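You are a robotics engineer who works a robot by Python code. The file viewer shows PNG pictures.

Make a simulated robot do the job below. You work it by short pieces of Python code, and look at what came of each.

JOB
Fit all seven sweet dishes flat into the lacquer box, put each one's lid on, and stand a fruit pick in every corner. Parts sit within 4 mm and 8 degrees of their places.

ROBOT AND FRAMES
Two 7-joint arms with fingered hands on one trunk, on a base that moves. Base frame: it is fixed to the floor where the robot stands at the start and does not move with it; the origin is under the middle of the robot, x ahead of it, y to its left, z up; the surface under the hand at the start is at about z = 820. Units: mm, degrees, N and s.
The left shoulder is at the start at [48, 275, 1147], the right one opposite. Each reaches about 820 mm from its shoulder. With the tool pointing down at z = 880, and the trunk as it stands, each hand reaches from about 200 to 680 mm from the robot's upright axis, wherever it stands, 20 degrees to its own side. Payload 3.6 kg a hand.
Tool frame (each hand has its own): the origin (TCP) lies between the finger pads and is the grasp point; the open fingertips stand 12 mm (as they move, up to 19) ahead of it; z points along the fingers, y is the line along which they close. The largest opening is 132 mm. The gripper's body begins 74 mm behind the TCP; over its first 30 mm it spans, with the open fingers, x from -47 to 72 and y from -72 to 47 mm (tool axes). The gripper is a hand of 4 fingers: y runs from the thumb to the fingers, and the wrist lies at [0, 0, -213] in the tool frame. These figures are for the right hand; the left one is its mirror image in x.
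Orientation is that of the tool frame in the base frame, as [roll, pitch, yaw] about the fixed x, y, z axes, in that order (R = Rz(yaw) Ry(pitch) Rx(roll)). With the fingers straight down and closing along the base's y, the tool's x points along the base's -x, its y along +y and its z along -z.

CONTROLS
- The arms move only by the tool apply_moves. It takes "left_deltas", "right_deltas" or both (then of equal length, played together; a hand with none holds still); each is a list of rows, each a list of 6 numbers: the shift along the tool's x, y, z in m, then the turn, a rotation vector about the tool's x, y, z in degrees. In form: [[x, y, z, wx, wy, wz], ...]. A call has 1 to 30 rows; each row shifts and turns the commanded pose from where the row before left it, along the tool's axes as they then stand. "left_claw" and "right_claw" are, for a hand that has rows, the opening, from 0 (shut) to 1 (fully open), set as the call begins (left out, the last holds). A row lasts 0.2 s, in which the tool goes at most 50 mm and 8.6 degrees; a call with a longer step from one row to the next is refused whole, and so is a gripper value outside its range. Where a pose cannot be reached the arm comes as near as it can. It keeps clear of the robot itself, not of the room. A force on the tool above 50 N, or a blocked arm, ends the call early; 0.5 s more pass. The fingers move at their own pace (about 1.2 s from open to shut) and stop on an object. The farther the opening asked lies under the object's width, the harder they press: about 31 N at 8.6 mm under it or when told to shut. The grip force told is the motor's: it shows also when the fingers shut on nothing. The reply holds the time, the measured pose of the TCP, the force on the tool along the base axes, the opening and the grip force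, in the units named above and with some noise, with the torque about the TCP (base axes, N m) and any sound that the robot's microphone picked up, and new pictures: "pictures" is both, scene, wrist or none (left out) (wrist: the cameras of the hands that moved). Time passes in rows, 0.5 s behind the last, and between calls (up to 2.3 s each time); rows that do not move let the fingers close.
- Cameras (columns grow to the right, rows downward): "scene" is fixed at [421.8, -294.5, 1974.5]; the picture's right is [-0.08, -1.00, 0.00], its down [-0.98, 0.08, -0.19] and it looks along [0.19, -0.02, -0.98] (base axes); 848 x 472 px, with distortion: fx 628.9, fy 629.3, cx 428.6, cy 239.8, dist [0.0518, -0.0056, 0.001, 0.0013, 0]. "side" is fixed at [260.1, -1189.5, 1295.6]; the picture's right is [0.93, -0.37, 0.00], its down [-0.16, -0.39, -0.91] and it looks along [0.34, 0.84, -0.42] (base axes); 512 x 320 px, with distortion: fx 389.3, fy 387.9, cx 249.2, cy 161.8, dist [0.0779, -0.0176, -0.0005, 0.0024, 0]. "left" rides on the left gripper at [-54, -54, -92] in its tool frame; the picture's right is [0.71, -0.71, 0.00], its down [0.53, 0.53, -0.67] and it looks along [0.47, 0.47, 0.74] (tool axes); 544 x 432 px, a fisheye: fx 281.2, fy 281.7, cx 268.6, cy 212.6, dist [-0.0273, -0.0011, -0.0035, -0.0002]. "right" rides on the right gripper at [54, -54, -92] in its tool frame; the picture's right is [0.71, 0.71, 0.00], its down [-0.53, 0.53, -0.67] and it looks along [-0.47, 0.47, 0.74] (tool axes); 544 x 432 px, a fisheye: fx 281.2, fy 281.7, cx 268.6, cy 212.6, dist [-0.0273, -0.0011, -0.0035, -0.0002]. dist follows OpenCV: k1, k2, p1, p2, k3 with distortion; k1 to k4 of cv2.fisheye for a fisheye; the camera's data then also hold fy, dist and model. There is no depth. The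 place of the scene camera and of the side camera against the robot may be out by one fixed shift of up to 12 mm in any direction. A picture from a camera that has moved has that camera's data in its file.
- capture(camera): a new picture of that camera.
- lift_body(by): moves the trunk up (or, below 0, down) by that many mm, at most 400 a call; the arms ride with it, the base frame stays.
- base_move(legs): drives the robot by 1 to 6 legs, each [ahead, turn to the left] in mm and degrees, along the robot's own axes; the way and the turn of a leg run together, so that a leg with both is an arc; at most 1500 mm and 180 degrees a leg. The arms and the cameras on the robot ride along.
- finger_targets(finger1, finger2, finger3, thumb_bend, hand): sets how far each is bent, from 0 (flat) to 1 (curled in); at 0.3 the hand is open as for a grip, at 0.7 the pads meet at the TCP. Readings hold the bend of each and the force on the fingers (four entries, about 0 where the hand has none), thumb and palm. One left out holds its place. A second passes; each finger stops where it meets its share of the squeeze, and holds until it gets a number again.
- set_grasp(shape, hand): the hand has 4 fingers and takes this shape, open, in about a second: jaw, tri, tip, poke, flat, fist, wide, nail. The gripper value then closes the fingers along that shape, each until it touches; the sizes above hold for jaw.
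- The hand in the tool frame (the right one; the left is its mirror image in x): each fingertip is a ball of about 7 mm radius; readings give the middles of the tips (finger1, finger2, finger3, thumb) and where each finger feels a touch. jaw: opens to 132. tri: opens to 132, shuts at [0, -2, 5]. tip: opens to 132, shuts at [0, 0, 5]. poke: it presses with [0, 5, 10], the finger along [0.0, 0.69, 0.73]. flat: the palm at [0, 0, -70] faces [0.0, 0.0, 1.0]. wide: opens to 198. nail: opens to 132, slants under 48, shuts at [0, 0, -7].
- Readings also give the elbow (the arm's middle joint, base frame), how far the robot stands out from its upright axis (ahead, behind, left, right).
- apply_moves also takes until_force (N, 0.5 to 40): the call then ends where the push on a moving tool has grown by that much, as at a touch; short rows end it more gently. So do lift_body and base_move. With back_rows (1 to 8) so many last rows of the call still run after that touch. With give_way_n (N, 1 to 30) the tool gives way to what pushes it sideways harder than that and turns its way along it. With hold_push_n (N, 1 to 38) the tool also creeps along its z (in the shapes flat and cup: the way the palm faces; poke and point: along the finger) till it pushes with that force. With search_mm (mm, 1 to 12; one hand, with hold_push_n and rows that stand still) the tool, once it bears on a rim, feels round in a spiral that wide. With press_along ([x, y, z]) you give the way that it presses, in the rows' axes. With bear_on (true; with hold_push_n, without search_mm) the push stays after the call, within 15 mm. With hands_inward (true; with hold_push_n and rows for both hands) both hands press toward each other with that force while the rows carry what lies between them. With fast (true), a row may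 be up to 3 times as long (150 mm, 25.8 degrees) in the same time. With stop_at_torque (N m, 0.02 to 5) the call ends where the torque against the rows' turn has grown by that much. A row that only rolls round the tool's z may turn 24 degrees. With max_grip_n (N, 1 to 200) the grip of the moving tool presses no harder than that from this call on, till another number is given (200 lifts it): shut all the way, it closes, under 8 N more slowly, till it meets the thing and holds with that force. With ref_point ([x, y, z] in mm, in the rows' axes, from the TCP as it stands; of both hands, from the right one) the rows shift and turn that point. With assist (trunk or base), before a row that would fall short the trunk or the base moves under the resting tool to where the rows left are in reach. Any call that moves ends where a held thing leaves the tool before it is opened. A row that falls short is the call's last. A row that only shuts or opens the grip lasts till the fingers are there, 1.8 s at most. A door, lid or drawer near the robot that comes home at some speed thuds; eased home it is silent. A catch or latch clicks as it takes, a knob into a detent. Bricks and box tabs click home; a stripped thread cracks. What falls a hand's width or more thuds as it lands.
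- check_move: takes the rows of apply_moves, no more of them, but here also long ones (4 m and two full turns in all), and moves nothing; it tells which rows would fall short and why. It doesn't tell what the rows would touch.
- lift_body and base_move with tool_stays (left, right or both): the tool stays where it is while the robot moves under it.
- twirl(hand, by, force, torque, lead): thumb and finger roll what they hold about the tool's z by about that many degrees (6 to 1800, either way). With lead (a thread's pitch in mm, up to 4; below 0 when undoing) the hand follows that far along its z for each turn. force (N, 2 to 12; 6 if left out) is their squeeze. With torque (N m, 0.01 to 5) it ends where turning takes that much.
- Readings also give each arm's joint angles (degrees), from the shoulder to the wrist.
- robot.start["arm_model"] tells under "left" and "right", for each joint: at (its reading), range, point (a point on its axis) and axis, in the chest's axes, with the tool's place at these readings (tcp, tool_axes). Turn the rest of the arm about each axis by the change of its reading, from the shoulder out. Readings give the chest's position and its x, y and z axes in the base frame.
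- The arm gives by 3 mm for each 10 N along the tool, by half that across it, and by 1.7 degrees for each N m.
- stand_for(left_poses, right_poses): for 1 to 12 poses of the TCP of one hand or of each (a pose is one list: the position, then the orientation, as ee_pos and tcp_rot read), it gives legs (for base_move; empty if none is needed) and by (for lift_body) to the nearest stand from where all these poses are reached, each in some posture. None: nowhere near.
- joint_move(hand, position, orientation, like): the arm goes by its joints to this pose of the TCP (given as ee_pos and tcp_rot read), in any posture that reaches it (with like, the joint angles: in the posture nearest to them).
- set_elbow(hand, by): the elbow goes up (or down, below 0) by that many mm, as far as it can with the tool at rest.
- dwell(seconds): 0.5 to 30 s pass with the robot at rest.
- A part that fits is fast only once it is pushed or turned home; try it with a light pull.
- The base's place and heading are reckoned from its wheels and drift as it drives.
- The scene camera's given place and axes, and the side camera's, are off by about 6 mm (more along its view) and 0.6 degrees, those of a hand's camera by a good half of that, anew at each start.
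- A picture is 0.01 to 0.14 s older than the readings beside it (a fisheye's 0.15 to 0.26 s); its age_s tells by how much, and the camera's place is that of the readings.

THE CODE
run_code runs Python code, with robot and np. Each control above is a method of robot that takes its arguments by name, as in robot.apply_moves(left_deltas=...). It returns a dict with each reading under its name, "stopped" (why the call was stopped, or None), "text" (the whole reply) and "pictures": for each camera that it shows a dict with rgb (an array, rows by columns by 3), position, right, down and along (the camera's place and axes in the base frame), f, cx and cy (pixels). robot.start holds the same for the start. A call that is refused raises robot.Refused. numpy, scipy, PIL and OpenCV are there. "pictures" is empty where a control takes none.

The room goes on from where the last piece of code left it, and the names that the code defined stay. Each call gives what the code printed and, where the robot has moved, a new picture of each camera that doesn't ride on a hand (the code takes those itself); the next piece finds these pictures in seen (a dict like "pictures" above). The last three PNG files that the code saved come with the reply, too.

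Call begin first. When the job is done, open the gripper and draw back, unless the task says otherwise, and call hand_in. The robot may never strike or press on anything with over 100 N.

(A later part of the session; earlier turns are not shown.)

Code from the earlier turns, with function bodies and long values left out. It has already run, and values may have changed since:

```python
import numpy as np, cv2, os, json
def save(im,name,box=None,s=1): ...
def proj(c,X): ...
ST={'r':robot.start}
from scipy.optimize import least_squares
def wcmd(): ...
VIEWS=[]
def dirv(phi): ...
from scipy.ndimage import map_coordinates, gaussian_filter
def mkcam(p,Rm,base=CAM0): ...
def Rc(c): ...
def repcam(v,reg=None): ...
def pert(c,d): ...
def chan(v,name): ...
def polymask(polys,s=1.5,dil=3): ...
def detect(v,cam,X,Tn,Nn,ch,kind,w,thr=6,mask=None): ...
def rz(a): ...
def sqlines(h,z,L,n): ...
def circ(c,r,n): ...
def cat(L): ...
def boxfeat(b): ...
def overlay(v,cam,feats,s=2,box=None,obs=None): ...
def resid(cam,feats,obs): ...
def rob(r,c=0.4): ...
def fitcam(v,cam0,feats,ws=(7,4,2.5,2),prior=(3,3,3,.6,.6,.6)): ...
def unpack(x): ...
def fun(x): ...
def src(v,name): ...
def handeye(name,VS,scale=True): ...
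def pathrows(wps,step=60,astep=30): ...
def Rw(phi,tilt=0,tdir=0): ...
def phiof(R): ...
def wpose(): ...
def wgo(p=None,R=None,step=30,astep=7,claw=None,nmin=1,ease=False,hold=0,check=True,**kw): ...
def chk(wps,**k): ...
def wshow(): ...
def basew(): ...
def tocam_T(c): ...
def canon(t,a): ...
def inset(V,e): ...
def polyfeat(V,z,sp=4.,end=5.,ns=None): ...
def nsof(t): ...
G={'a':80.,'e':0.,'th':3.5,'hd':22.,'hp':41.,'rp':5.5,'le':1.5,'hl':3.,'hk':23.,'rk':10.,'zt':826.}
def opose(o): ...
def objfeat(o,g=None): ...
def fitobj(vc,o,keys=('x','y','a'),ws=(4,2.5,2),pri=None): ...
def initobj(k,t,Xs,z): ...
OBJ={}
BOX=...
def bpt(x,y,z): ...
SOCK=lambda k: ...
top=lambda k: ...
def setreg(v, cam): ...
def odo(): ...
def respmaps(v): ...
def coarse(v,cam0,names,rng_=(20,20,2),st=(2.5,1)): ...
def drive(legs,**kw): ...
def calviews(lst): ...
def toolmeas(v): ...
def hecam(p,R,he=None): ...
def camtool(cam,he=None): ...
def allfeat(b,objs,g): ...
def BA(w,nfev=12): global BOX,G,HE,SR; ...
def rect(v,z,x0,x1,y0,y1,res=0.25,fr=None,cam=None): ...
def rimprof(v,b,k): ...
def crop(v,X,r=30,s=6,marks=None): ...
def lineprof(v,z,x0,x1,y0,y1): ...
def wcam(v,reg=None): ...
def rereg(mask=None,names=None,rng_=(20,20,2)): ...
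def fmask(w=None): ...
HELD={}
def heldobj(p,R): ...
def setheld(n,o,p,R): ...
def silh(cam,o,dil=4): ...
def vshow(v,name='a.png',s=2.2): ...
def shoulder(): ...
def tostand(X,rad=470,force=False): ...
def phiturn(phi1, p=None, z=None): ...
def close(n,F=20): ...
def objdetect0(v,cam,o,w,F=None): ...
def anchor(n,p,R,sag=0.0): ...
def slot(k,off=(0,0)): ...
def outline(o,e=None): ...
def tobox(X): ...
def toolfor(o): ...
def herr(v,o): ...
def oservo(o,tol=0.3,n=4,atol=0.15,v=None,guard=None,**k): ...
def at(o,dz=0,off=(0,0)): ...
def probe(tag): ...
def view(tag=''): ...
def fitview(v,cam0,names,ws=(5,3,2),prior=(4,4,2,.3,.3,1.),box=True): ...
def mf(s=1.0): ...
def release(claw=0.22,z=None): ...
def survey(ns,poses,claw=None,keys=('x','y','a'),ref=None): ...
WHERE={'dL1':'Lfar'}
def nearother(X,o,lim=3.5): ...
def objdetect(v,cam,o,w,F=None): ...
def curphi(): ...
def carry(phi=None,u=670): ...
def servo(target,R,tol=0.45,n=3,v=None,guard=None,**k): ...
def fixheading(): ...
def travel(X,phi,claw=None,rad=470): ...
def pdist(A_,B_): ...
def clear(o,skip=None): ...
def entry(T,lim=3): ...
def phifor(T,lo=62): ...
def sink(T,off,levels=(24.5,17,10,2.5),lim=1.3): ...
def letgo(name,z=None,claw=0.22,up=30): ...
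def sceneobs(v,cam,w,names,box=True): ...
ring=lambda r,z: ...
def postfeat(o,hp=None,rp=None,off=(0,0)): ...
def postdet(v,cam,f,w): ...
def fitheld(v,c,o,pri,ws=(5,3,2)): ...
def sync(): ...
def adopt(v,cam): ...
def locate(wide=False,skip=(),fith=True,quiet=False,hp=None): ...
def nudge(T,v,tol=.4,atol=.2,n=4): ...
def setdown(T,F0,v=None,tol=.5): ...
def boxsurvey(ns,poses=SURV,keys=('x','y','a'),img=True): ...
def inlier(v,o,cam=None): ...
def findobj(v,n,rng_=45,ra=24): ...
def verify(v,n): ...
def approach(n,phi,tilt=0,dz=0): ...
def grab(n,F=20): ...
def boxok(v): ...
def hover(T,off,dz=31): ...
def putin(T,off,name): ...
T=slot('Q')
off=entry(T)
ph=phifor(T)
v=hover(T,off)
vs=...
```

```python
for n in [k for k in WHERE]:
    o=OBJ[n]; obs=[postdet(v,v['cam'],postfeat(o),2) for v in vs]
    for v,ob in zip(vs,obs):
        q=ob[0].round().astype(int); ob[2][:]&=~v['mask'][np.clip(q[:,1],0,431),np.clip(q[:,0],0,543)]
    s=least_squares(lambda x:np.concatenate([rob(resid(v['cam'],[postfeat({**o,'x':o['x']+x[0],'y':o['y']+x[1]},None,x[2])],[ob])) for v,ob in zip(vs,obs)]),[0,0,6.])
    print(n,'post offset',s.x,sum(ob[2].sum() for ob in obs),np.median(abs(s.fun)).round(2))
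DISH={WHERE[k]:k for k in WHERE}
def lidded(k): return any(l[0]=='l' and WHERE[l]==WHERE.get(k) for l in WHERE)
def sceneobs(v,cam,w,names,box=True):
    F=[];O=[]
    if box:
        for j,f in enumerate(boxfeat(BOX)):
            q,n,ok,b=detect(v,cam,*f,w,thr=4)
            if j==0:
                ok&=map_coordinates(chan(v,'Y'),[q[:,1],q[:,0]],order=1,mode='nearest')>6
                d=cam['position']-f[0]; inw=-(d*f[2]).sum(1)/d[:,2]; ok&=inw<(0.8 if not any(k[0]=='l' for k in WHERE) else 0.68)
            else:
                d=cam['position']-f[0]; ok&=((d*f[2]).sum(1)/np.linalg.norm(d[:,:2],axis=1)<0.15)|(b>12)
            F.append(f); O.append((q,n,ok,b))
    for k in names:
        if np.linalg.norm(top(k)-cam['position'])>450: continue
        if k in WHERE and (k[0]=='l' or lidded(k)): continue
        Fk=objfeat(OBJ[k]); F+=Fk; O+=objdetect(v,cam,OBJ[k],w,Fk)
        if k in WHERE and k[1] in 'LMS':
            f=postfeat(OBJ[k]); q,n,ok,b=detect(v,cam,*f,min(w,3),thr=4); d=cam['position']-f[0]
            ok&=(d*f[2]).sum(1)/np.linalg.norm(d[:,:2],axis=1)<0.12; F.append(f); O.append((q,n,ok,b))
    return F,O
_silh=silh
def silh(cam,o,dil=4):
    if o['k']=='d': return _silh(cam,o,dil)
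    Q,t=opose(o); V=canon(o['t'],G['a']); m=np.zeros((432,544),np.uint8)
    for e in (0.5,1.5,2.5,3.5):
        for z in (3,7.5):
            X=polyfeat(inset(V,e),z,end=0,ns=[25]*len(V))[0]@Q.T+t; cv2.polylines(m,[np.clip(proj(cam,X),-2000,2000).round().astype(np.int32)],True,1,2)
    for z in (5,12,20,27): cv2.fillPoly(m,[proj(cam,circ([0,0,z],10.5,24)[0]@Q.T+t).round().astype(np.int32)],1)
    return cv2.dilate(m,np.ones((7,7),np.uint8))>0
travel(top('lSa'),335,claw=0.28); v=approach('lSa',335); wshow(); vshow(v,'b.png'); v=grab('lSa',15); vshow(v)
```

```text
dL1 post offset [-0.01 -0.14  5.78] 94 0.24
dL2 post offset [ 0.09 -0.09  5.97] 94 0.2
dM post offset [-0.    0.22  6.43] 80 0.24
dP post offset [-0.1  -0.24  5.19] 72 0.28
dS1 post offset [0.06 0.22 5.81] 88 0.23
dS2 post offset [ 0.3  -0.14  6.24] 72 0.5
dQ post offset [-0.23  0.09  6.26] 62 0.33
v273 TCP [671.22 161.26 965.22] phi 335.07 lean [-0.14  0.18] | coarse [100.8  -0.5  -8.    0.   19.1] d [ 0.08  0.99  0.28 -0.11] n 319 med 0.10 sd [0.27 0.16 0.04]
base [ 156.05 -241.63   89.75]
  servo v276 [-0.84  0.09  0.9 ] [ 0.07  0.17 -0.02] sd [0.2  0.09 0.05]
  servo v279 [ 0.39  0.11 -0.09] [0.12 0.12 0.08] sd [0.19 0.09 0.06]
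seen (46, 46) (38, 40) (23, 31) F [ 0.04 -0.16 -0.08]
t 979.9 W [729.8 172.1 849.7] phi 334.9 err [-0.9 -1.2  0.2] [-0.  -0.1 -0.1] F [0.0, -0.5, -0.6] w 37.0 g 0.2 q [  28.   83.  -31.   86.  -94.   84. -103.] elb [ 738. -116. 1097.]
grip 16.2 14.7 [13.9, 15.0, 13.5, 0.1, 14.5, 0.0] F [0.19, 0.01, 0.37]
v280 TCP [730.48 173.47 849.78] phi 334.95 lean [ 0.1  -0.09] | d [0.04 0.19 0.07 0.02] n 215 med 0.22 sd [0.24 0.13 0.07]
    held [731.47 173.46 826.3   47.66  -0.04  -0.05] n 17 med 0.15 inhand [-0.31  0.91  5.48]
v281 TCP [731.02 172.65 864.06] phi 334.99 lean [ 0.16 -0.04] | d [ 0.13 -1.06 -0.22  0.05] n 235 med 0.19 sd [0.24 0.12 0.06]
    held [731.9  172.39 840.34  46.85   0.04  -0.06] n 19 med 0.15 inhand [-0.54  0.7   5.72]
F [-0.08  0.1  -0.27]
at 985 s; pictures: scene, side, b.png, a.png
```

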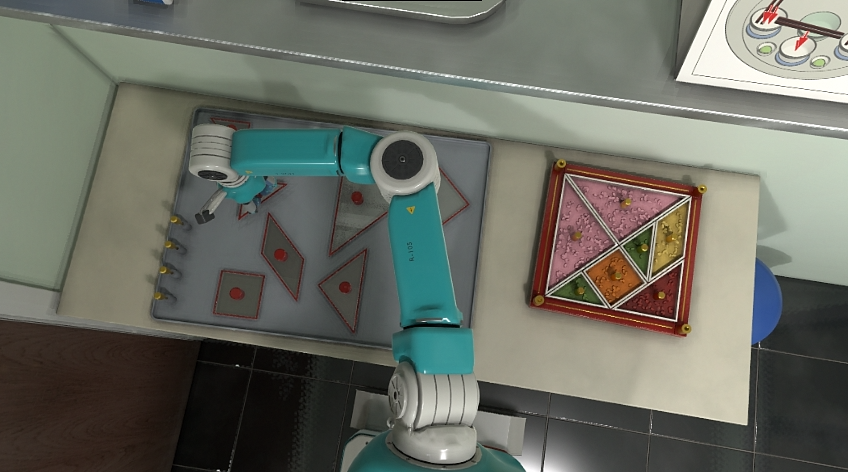

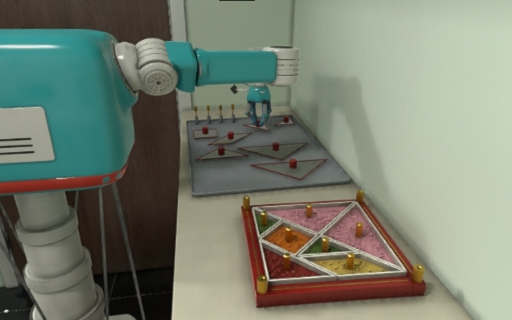

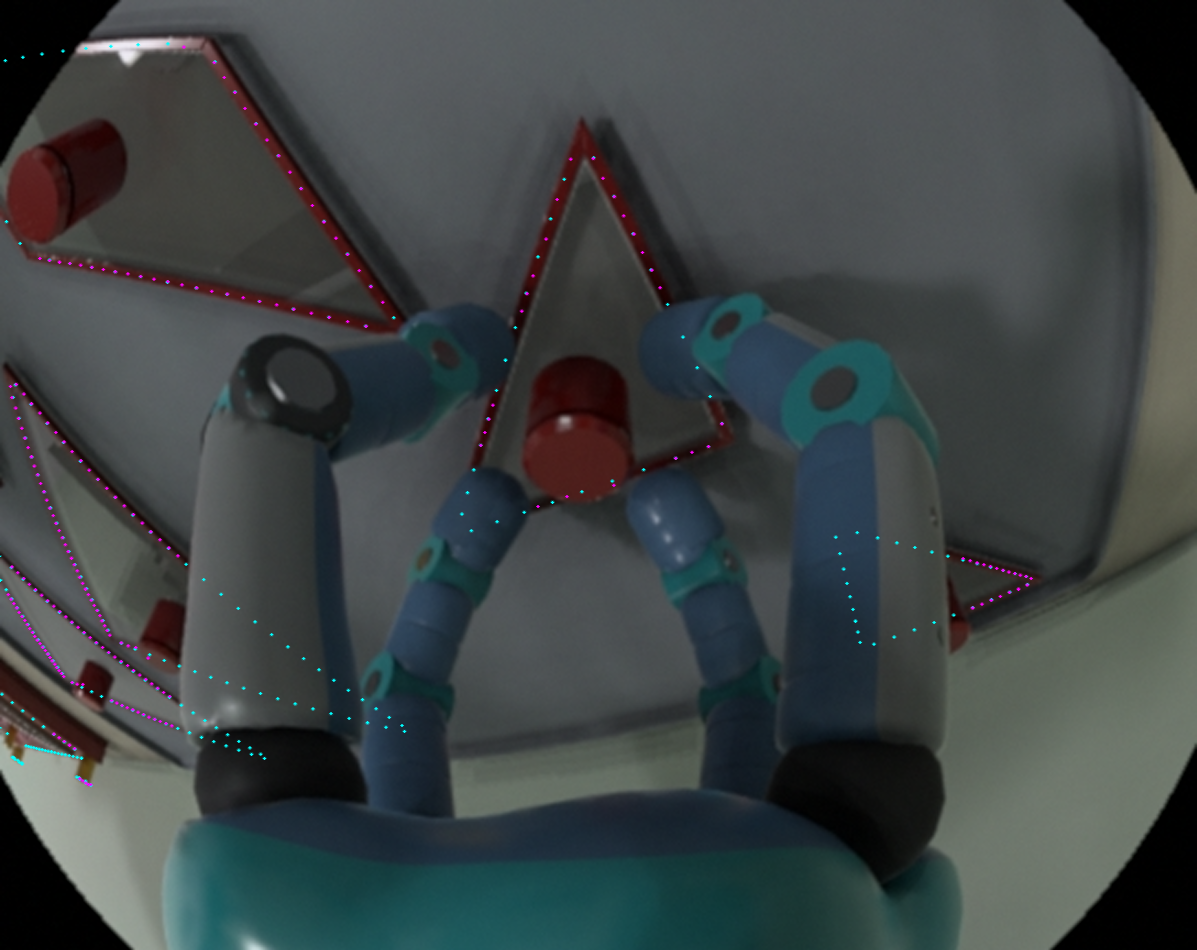

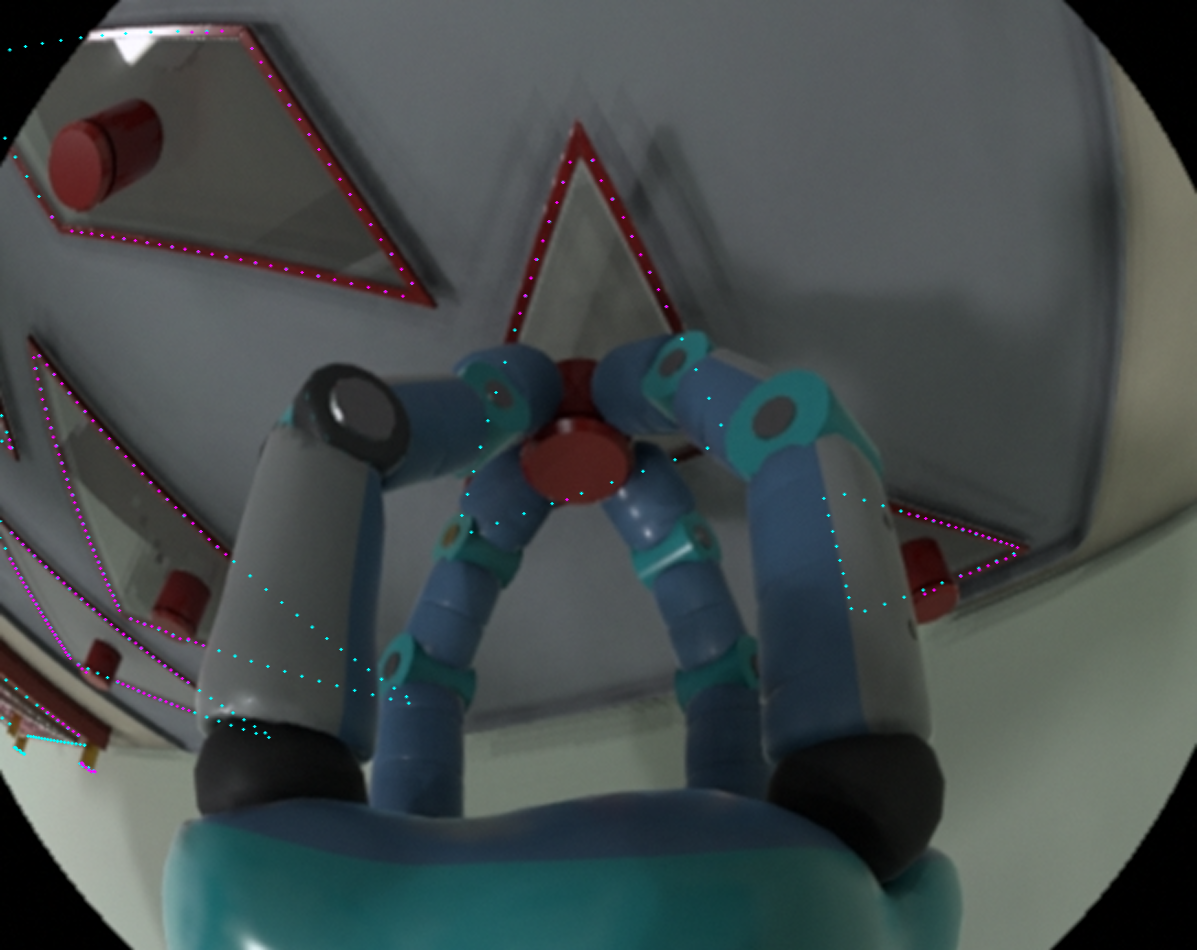

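```python
from scipy.ndimage import gaussian_filter1d as g1
def detect(v,cam,X,Tn,Nn,ch,kind,w,thr=6,mask=None):
    p=proj(cam,X); t=proj(cam,X+0.5*Tn)-p; t/=np.linalg.norm(t,axis=1)[:,None]+1e-9
    n=np.c_[-t[:,1],t[:,0]]; sc=((proj(cam,X+0.5*Nn)-p)*n).sum(1)*2; sg=np.sign(sc); sg[sg==0]=1; n*=sg[:,None]
    im=chan(v,ch); Hh,Ww=im.shape; ds=0.25; pad=7 if kind=='ridge' else 3; s=np.arange(-w-pad,w+pad+1e-6,ds)
    prof=0
    for k in (-1,0,1):
        q=p[:,None,:]+s[None,:,None]*n[:,None,:]+k*t[:,None,:]
        prof=prof+map_coordinates(im,[q[...,1],q[...,0]],order=1,mode='nearest')/3
    if kind=='ridge':
        sig=np.clip(np.round(0.42*(2.7 if ch=='RG' else 1.8)*abs(sc)*2)/2,1,3); resp=np.zeros_like(prof)
        for sg_ in np.unique(sig): m=sig==sg_; resp[m]=-g1(prof[m],sg_/ds,axis=1,order=2)/ds**2*2*sg_**1.5
    elif kind=='fall': resp=-g1(prof,0.7/ds,axis=1,order=1)/ds
    else: resp=g1(prof,0.7/ds,axis=1,order=1)/ds
    wt=np.where(abs(s)<=w,1-0.35*(s/w)**2,0)
    j=np.argmax(resp*wt,1); i=np.arange(len(p)); j=np.clip(j,3,len(s)-4)
    for _ in range(6 if kind=='ridge' else 2):
        j=np.clip(j+np.argmax(np.stack([resp[i,j-1],resp[i,j],resp[i,j+1]],1),1)-1,1,len(s)-2)
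    a,b,c=resp[i,j-1],resp[i,j],resp[i,j+1]
    off=s[j]+ds*np.clip(0.5*(a-c)/np.minimum(a-2*b+c,-1e-6),-1,1)
    q=p+off[:,None]*n
    ok=(b>thr)&(b>=a)&(b>=c)&(abs(off)<w)&(q[:,0]>3)&(q[:,0]<Ww-4)&(q[:,1]>3)&(q[:,1]<Hh-4)&(((X-cam['position'])@cam['along'])>0)
    m=v.get('mask') if mask is None else mask
    if m is not None:
        for z in (q,p): ok&=~m[np.clip(z[:,1].round().astype(int),0,Hh-1),np.clip(z[:,0].round().astype(int),0,Ww-1)]
    return q,n,ok,b
def knobfeat(o,hk=None,rk=None):
    Q,t=opose(o); F=circ([0,0,G['hk'] if hk is None else hk],G['rk'] if rk is None else rk,36); return (F[0]@Q.T+t,F[1]@Q.T,F[2]@Q.T,'RG','fall')
# calibrate on free-standing lids seen close
obs=[]
for i,n in [(275,'lSa'),(276,'lSa'),(277,'lSa'),(279,'lSa'),(132,'lLa'),(164,'lLb'),(164,'lSa'),(107,'lM'),(249,'lSb'),(33,'lLa'),(42,'lP'),(41,'lQ'),(168,'lSa')]:
    v=VIEWS[i]; o=dict(OBJ[n]); 
    if n=='lSa': o.update(x=730.82,y=173.35,a=46.69)
    ob=postdet(v,v['cam'],knobfeat(o),3); obs.append((v,o,ob))
s=least_squares(lambda x:np.concatenate([rob(resid(v['cam'],[knobfeat(o,x[0],x[1])],[ob])) for v,o,ob in obs]),[27,10.]); print(s.x,np.median(abs(s.fun)))
G['hk'],G['rk']=s.x
def fitheld(v,c,o,pri,ws=(5,3,2)):
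    keys=('x','y','z','a','rx','ry'); o0=dict(o); x=np.zeros(6); mk=lambda x:{**o0,**{k:o0.get(k,0)+x[i] for i,k in enumerate(keys)}}
    pf=postfeat if o['k']=='d' else knobfeat
    pr=np.array([pri[k] for k in keys],float); feats=lambda o:objfeat(o)+[pf(o)]
    if o['k']=='l':
        v=dict(v); Q,t=opose(o); m=v['mask'].astype(np.uint8)
        for z in (8,14,20,27): cv2.fillPoly(m,[proj(c,circ([0,0,z],12,24)[0]@Q.T+t).round().astype(np.int32)],1)
        v['mask']=m>0
    for w in ws:
        oo=mk(x); OB=objdetect(v,c,oo,w)+[postdet(v,c,pf(oo),w)]
        x=least_squares(lambda x:np.r_[rob(resid(c,feats(mk(x)),OB),max(0.4,w/5))/0.5,x/pr],x).x
    return mk(x),OB,resid(c,feats(mk(x)),OB)
v=locate(); v=locate()
p,R=wcmd(); wgo((p[0]-40,p[1]+40,900)); v=locate()
save(overlay(v,v['cam'],objfeat(v['ho'])+[knobfeat(v['ho'])],obs=v['hO'],s=6,box=(190,40,340,250)),'a.png')
```

```text
[27.14 10.19] 0.2297131910789938
v282 TCP [730.89 172.49 863.83] phi 335.00 lean [ 0.15 -0.04] | d [-0.12 -0.22 -0.34  0.  ] n 233 med 0.18 sd [0.23 0.11 0.06]
    held [731.55 172.15 840.66  46.81   0.06  -0.05] n 37 med 0.12 inhand [-0.55  0.48  5.18]
v283 TCP [730.9  172.5  863.85] phi 335.01 lean [ 0.16 -0.04] | d [-0.1  -0.03 -0.32  0.01] n 234 med 0.18 sd [0.23 0.11 0.06]
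    held [731.55 172.16 840.69  46.8    0.06  -0.05] n 38 med 0.15 inhand [-0.55  0.46  5.17]
v284 TCP [691.1  213.24 900.64] phi 335.02 lean [ 0.1  -0.03] | d [-1.35  0.93 -0.85  0.04] n 294 med 0.15 sd [0.27 0.17 0.06]
    held [691.71 212.9  877.45  46.78   0.08  -0.  ] n 37 med 0.11 inhand [-0.55  0.43  5.18]
at 988 s; pictures: scene, side, a.png
```

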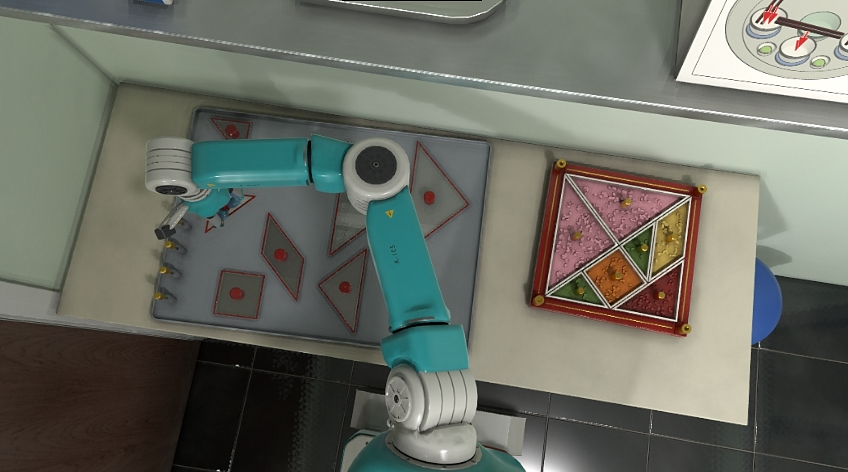

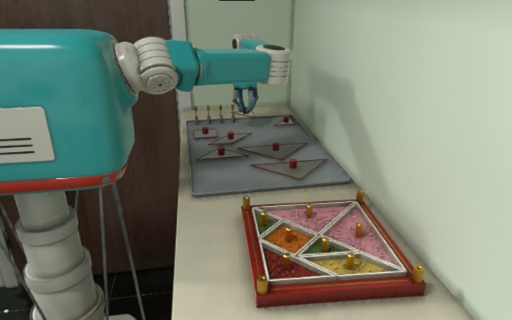

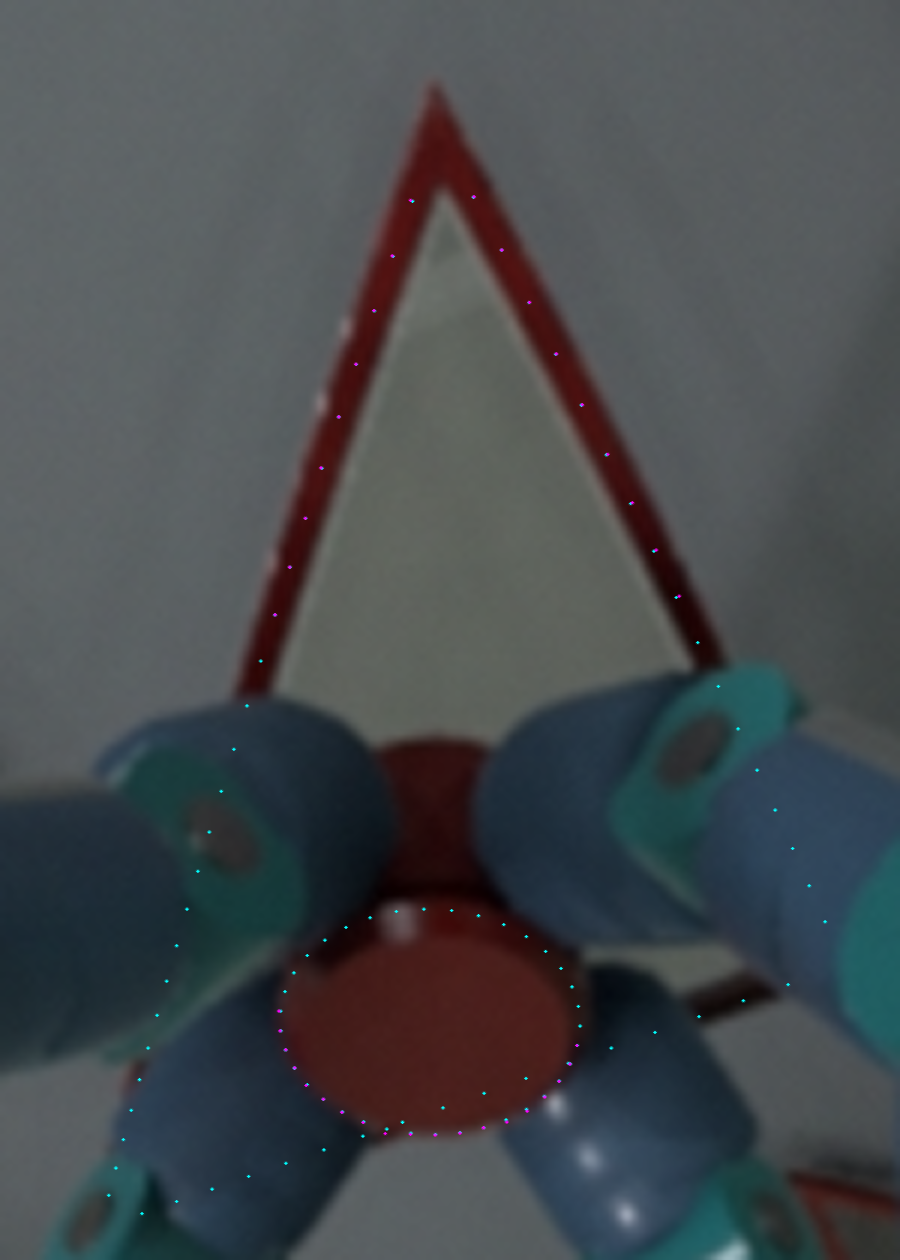

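```python
import inspect
print(OBJ); print(WHERE); print(HELD); print(DISH)
wshow()
```

```text
{'dM': {'k': 'd', 't': 'M', 'x': np.float64(655.4723879077195), 'y': np.float64(-570.0920545894305), 'a': np.float64(-137.16174862955424), 'z': 828.3}, 'dL1': {'k': 'd', 't': 'L', 'x': np.float64(814.4720063802939), 'y': np.float64(-497.73456810638095), 'a': np.float64(177.87398288229468), 'z': 828.3, 'rx': 0, 'ry': 0}, 'dL2': {'k': 'd', 't': 'L', 'x': np.float64(739.7817772500881), 'y': np.float64(-416.79410383847346), 'a': np.float64(-92.26728549061983), 'z': 828.3}, 'dS1': {'k': 'd', 't': 'S', 'x': np.float64(735.1501639648518), 'y': np.float64(-534.2331803170069), 'a': np.float64(87.98216921573068), 'z': 828.3}, 'dP': {'k': 'd', 't': 'P', 'x': np.float64(762.9955781883234), 'y': np.float64(-584.165558986908), 'a': np.float64(-2.1955018755057845), 'z': 828.3}, 'dQ': {'k': 'd', 't': 'Q', 'x': np.float64(677.8951257462987), 'y': np.float64(-492.91793922577006), 'a': np.float64(42.780586708040495), 'z': 828.3}, 'dS2': {'k': 'd', 't': 'S', 'x': np.float64(641.4547341569115), 'y': np.float64(-431.8653819362086), 'a': np.float64(-2.236624871564956), 'z': 828.3}, 'lLa': {'k': 'l', 't': 'L', 'x': np.float64(774.6354731167835), 'y': np.float64(-143.08807308072358), 'a': np.float64(271.5644867279052), 'z': 826.0}, 'lLb': {'k': 'l', 't': 'L', 'x': np.float64(753.6394430559742), 'y': np.float64(-11.174883946113503), 'a': np.float64(271.63833515068063), 'z': 826.0}, 'lM': {'k': 'l', 't': 'M', 'x': np.float64(585.7846047532689), 'y': np.float64(-19.574497366241207), 'a': np.float64(91.58058077579938), 'z': 826.0}, 'lP': {'k': 'l', 't': 'P', 'x': np.float64(626.5250782844539), 'y': np.float64(107.1100701740102), 'a': np.float64(46.672167860805104), 'z': 826.0}, 'lQ': {'k': 'l', 't': 'Q',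 'x': np.float64(545.7466916270504), 'y': np.float64(170.53257672048957), 'a': np.float64(1.6827574175025284), 'z': 826.0}, 'lSa': {'k': 'l', 't': 'S', 'x': np.float64(731.4697747831987), 'y': np.float64(173.46384726808023), 'a': np.float64(47.65582742895642), 'z': 826.0}, 'lSb': {'k': 'l', 't': 'S', 'x': np.float64(845.3823497881567), 'y': np.float64(244.4806526603249), 'a': np.float64(316.6171877098735), 'z': 826.0}}
{'dL1': 'Lfar', 'dL2': 'Lleft', 'dM': 'M', 'dP': 'P', 'dS1': 'Smid', 'dS2': 'Sedge', 'dQ': 'Q'}
{'n': 'lSa', 't': 'S', 'R': Rotation.from_matrix(array([[ 0.45,  0.89, -0.  ],
                            [ 0.89, -0.45,  0.  ],
                            [-0.  , -0.  , -1.  ]])), 'p': array([-0.51,  0.41, 23.18]), 'ref': {'p': array([-0.29,  0.9 , 23.78]), 'R': Rotation.from_matrix(array([[ 0.46,  0.89, -0.  ],
                            [ 0.89, -0.46,  0.  ],
                            [-0.  , -0.  , -1.  ]]))}}
{'Lfar': 'dL1', 'Lleft': 'dL2', 'M': 'dM', 'P': 'dP', 'Smid': 'dS1', 'Sedge': 'dS2', 'Q': 'dQ'}
t 987.7 W [690.7 212.3 901.1] phi 335.0 err [-0.4 -0.8  0.6] [-0. -0.  0.] F [-0.7, 0.2, -0.5] w 16.0 g 16.0 q [ 41.  78. -32.  85. -96.  94. -98.] elb [ 721.  -74. 1098.]
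at 988 s; pictures: none, as the robot has not moved
```

```python
def lidT(name,z=851.0):
    d=OBJ[DISH[name]]; return {'k':'l','t':d['t'],'x':d['x'],'y':d['y'],'a':d['a'],'z':z}
T=lidT('Smid'); ph=phifor(T); print(ph)
carry(); v=locate(); vshow(v,'a.png')
carry(ph)
if tostand((T['x'],T['y'])): v=locate(wide=True,fith=False)
print(basew()); wshow(); vshow(v,'b.png')
```

```text
376.22032395153224
v285 TCP [669.32 155.64 965.38] phi 335.07 lean [-0.23  0.36] | d [ 0.78 -0.92  0.14 -0.07] n 319 med 0.09 sd [0.26 0.15 0.03]
    held [669.81 155.31 942.14  46.7    0.47   0.34] n 39 med 0.16 inhand [-0.69  0.4   5.23]
v286 TCP [ 667.67 -543.41  964.48] phi 376.18 lean [ 0.   -0.04] | coarse [170.   -0.5   7.    1.   51.7] d [-1.05  0.4  -0.5  -0.61] n 395 med 0.17 sd [0.16 0.21 0.03]
[ 154.19 -937.32   89.75]
t 1000.6 W [ 668.2 -544.1  964. ] phi 376.2 err [ 0.5 -0.7 -0.5] [-0.1 -0.  -0. ] F [-0.1, -0.2, -0.2] w 16.4 g 15.2 q [  34.   92.  -25.  101.  -85.   95. -131.] elb [ 735. -823. 1153.]
at 1001 s; pictures: scene, side, a.png, b.png
```

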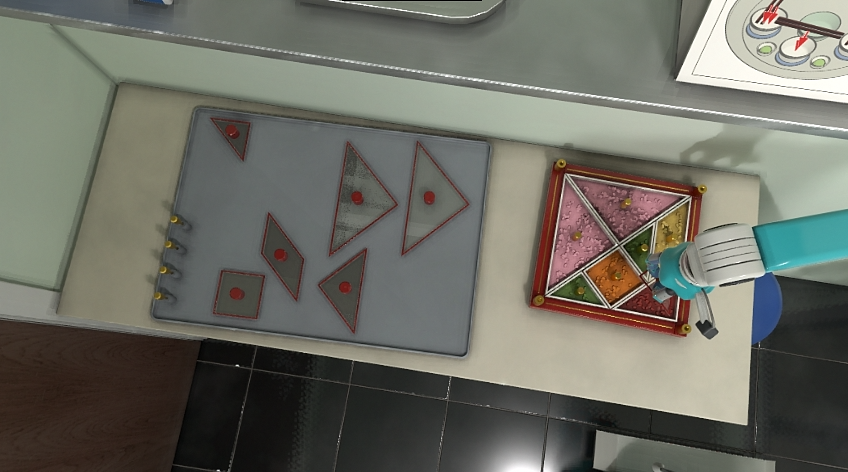

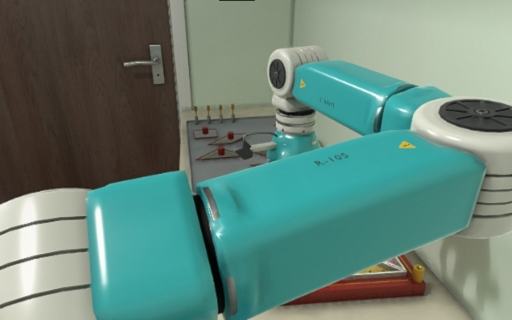

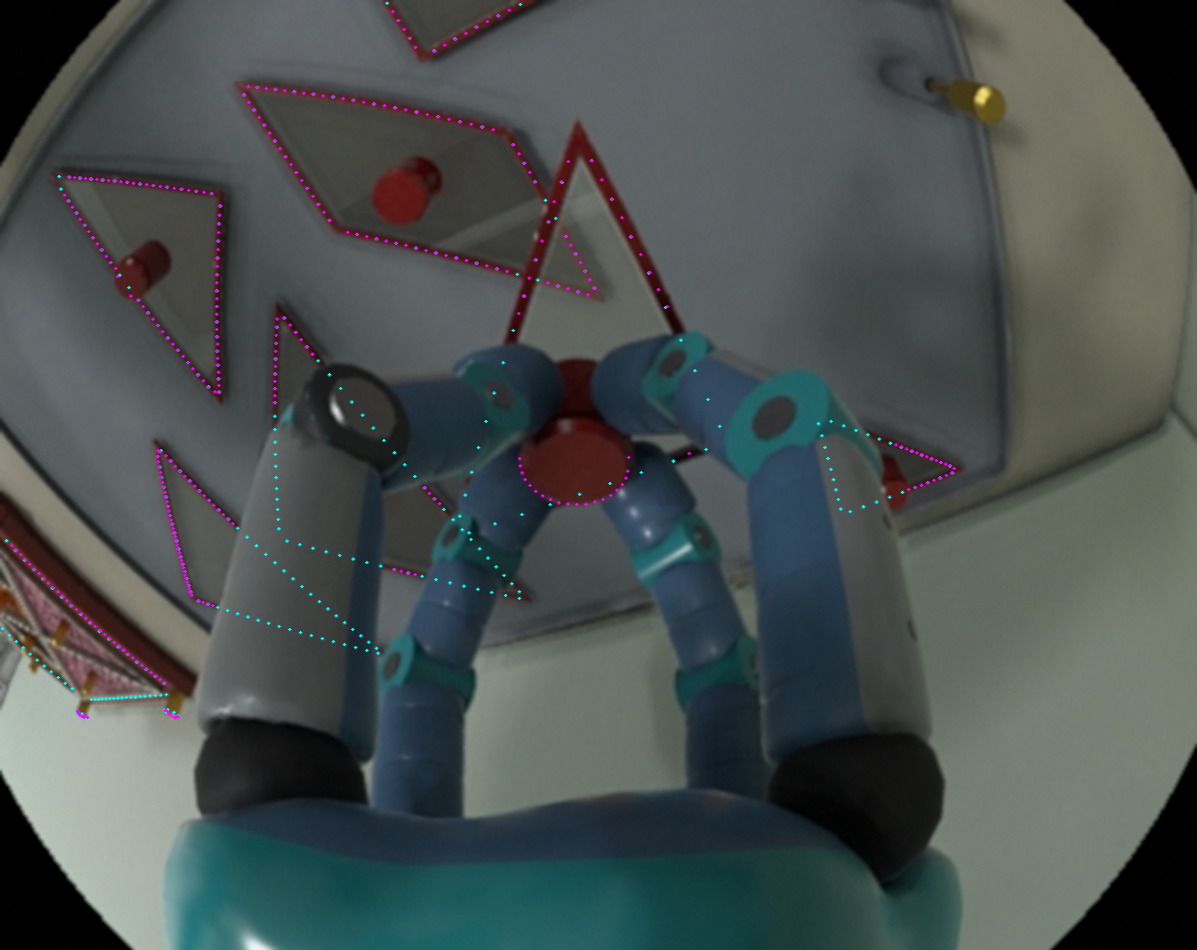

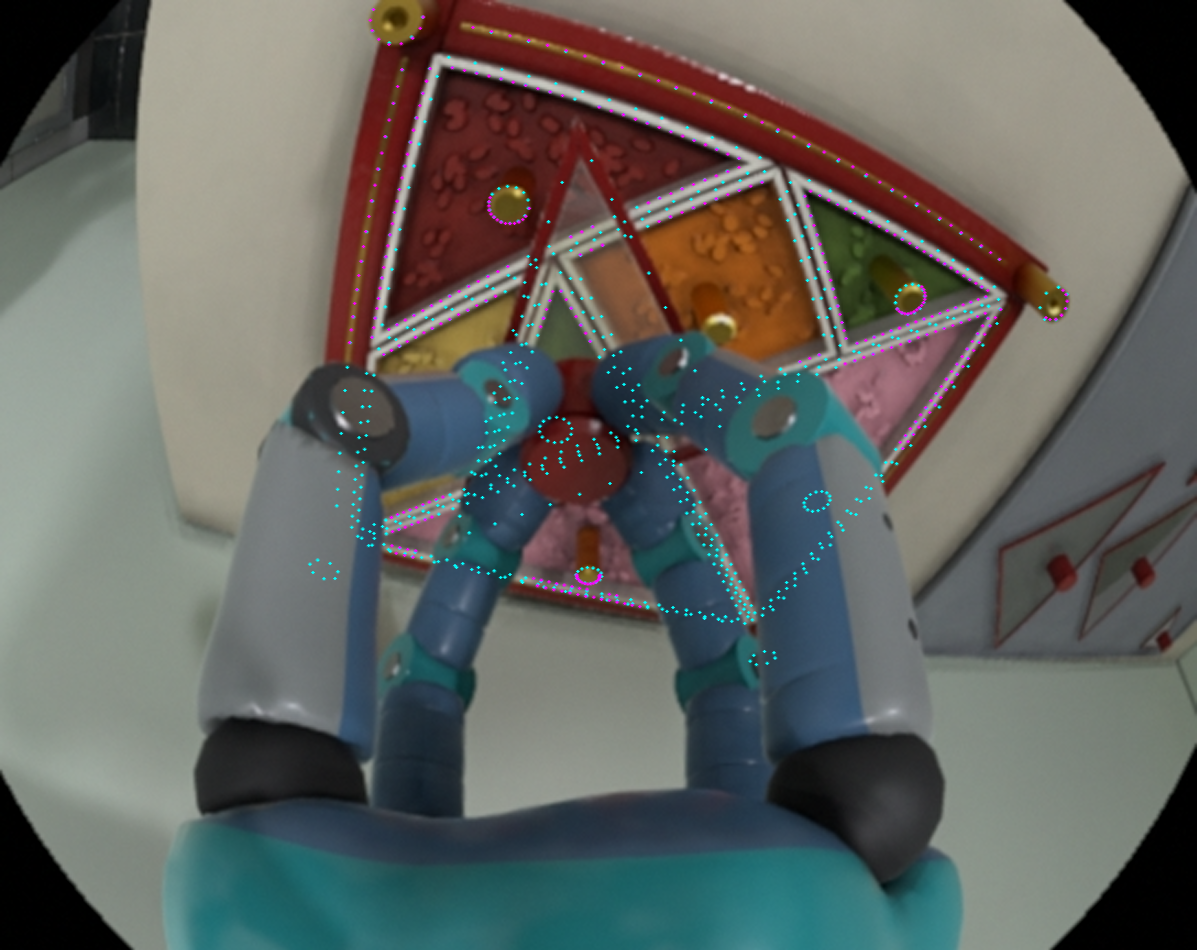

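```python
def lhover(T,dz=30):
    wgo(*toolfor(at(T,58)),ease=True); v=oservo(at(T,58),tol=1.0,atol=.4,n=2,fith=False); print(boxok(v))
    wgo(*toolfor(at(T,dz)),step=6,until_force=3); assert ST['ok']; v=oservo(at(T,dz),tol=.4,atol=.3,n=4,fith=False); print(boxok(v)); return v
v=lhover(T); wshow(); vshow(v,'a.png'); save(v['rgb'],'b.png',s=2)
```

```text
v287 err [-0.95  0.11  0.4   0.13  0.    0.2 ] sd [0.15 0.13 0.03] F [-0.02, 0.15, 0.01]
('box 29/29', {'dL1': (12, 12), 'dL2': (69, 69), 'dM': (13, 38), 'dP': (45, 46), 'dS1': (1, 1), 'dS2': (34, 59), 'dQ': (45, 62)})
  v288 err [-0.16  1.03  0.01  0.09 -0.01  0.13] sd [0.13 0.1  0.03] F [0.36, -0.05, -0.21]
  v289 err [ 0.1   0.44 -0.23 -0.41  0.08 -0.35] sd [0.13 0.1  0.03] F [-0.05, 0.14, -0.26]
  v290 err [-0.27 -0.24  0.53  0.09  0.05  0.16] sd [0.12 0.1  0.03] F [-0.24, -0.07, 0.17]
('box 21/21', {'dL1': (20, 21), 'dL2': (68, 68), 'dM': (13, 39), 'dP': (40, 40), 'dS1': (0, 0), 'dS2': (32, 48), 'dQ': (46, 61)})
t 1008.8 W [ 734.7 -534.3  903.3] phi 376.3 err [ 0.3 -0.2 -0.7] [-0.1 -0.2  0. ] F [-0.7, 0.2, -0.4] w 16.6 g 15.5 q [  29.   89.  -28.   88.  -90.   88. -144.] elb [ 742. -825. 1131.]
at 1009 s; pictures: scene, side, a.png, b.png
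```

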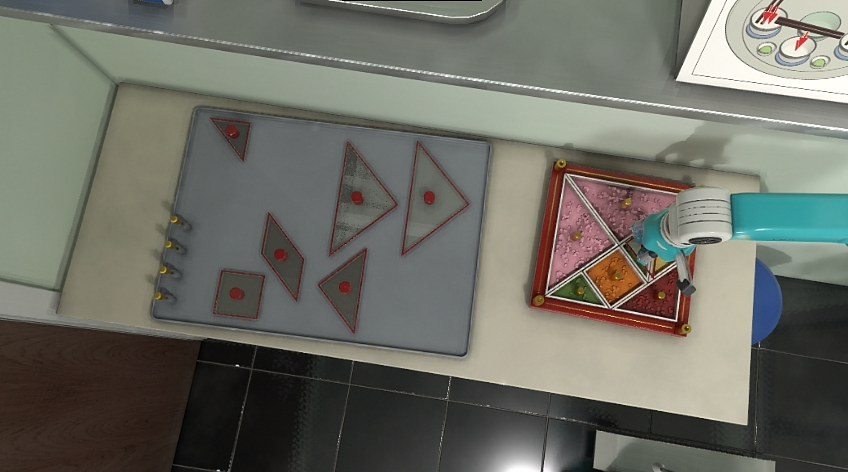

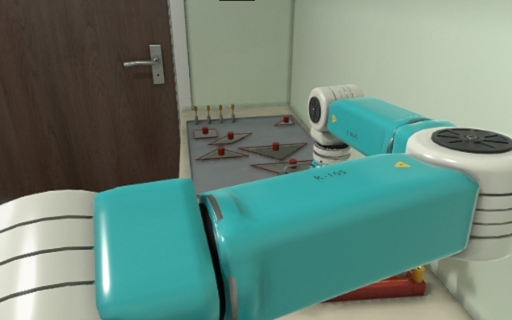

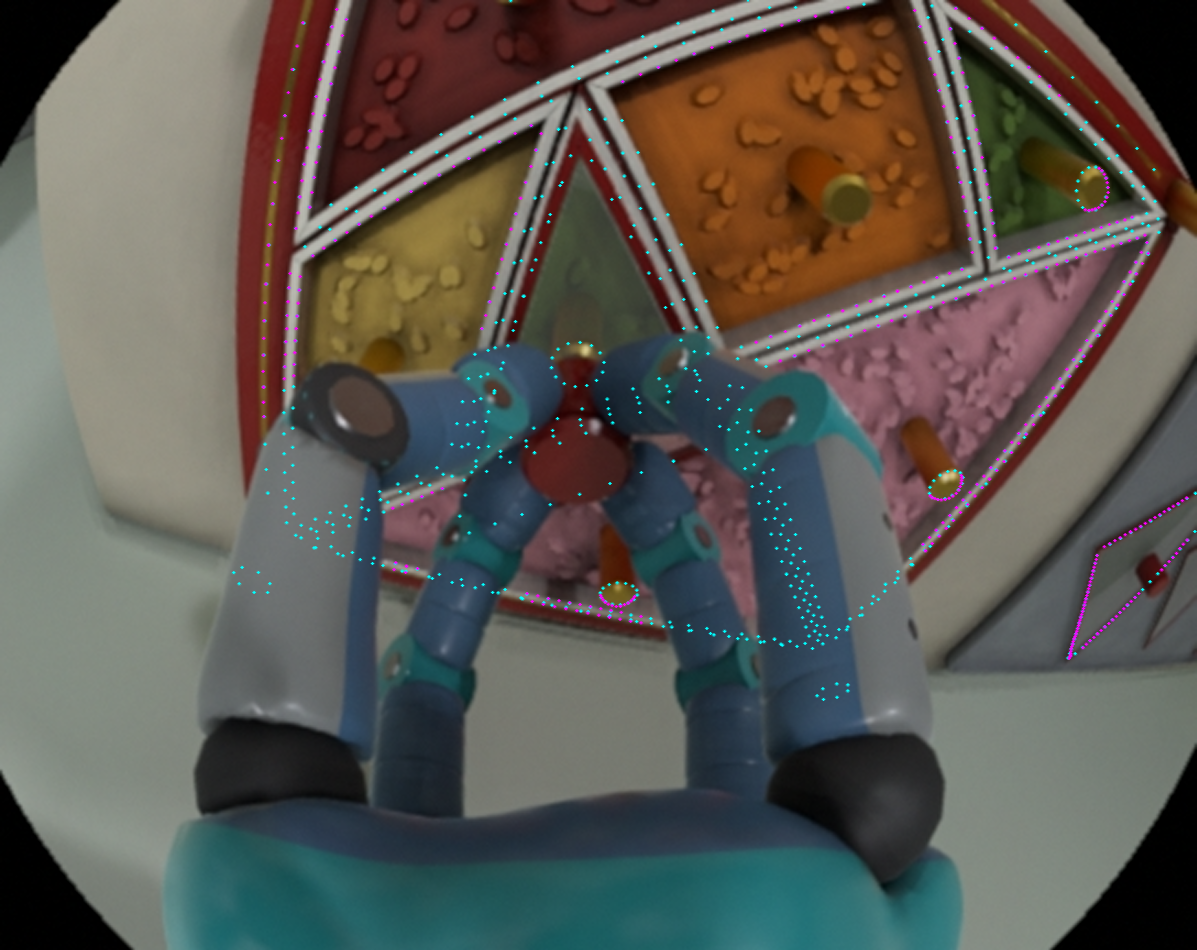

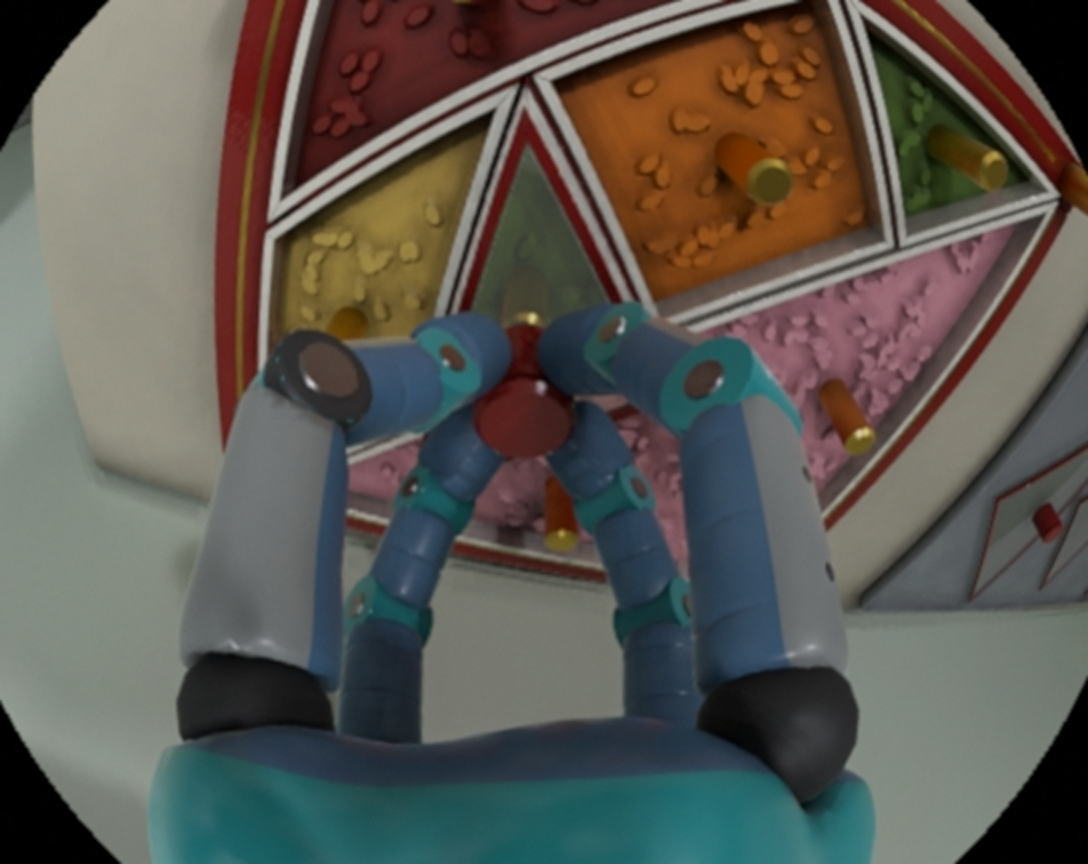

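```python
def lsink(T,levels,F0,lim=1.3):
    for dz in levels:
        wgo(*toolfor(at(T,dz)),step=2.0,until_force=3); ok=ST['ok']; v=locate(quiet=True,fith=False); F=mf(); e=herr(v,at(T,dz)); print('  dz',dz,'err',e,'dF',F-F0,'z %.2f'%v['ho']['z'])
        if not ok or np.linalg.norm(F-F0)>lim: print('CONTACT'); return v,False
    return v,True
F0=mf(1.5); print(F0)
v,ok=lsink(T,(24.5,21.5,18,13,8),F0); wshow(); save(v['rgb'],'b.png',s=2)
```

```text
[-0.17  0.15 -0.36]
  dz 24.5 err [ 0.17 -0.25  0.37  0.08  0.08  0.12] dF [-0.05 -0.31  0.35] z 875.13
  dz 21.5 err [ 0.78 -0.05  0.31  0.07 -0.29 -0.43] dF [ 0.27 -0.19  0.41] z 872.19
  dz 18 err [-0.04  0.03 -0.64  0.07 -0.32  0.07] dF [ 0.18 -0.43  0.19] z 869.64
  dz 13 err [0.47 0.08 0.45 0.08 0.24 0.13] dF [-0.   -0.33 -0.31] z 863.55
  dz 8 err [-0.05 -0.    0.79  0.07  0.23  0.13] dF [-0.04  0.06  0.44] z 858.21
t 1023.0 W [ 734.4 -534.9  883.1] phi 376.3 err [ 0.1 -0.7  1.2] [-0.1 -0.1 -0.1] F [0.0, -0.4, -0.2] w 17.3 g 14.8 q [  28.   87.  -29.   88.  -91.   86. -144.] elb [ 736. -825. 1121.]
at 1023 s; pictures: scene, side, b.png
```

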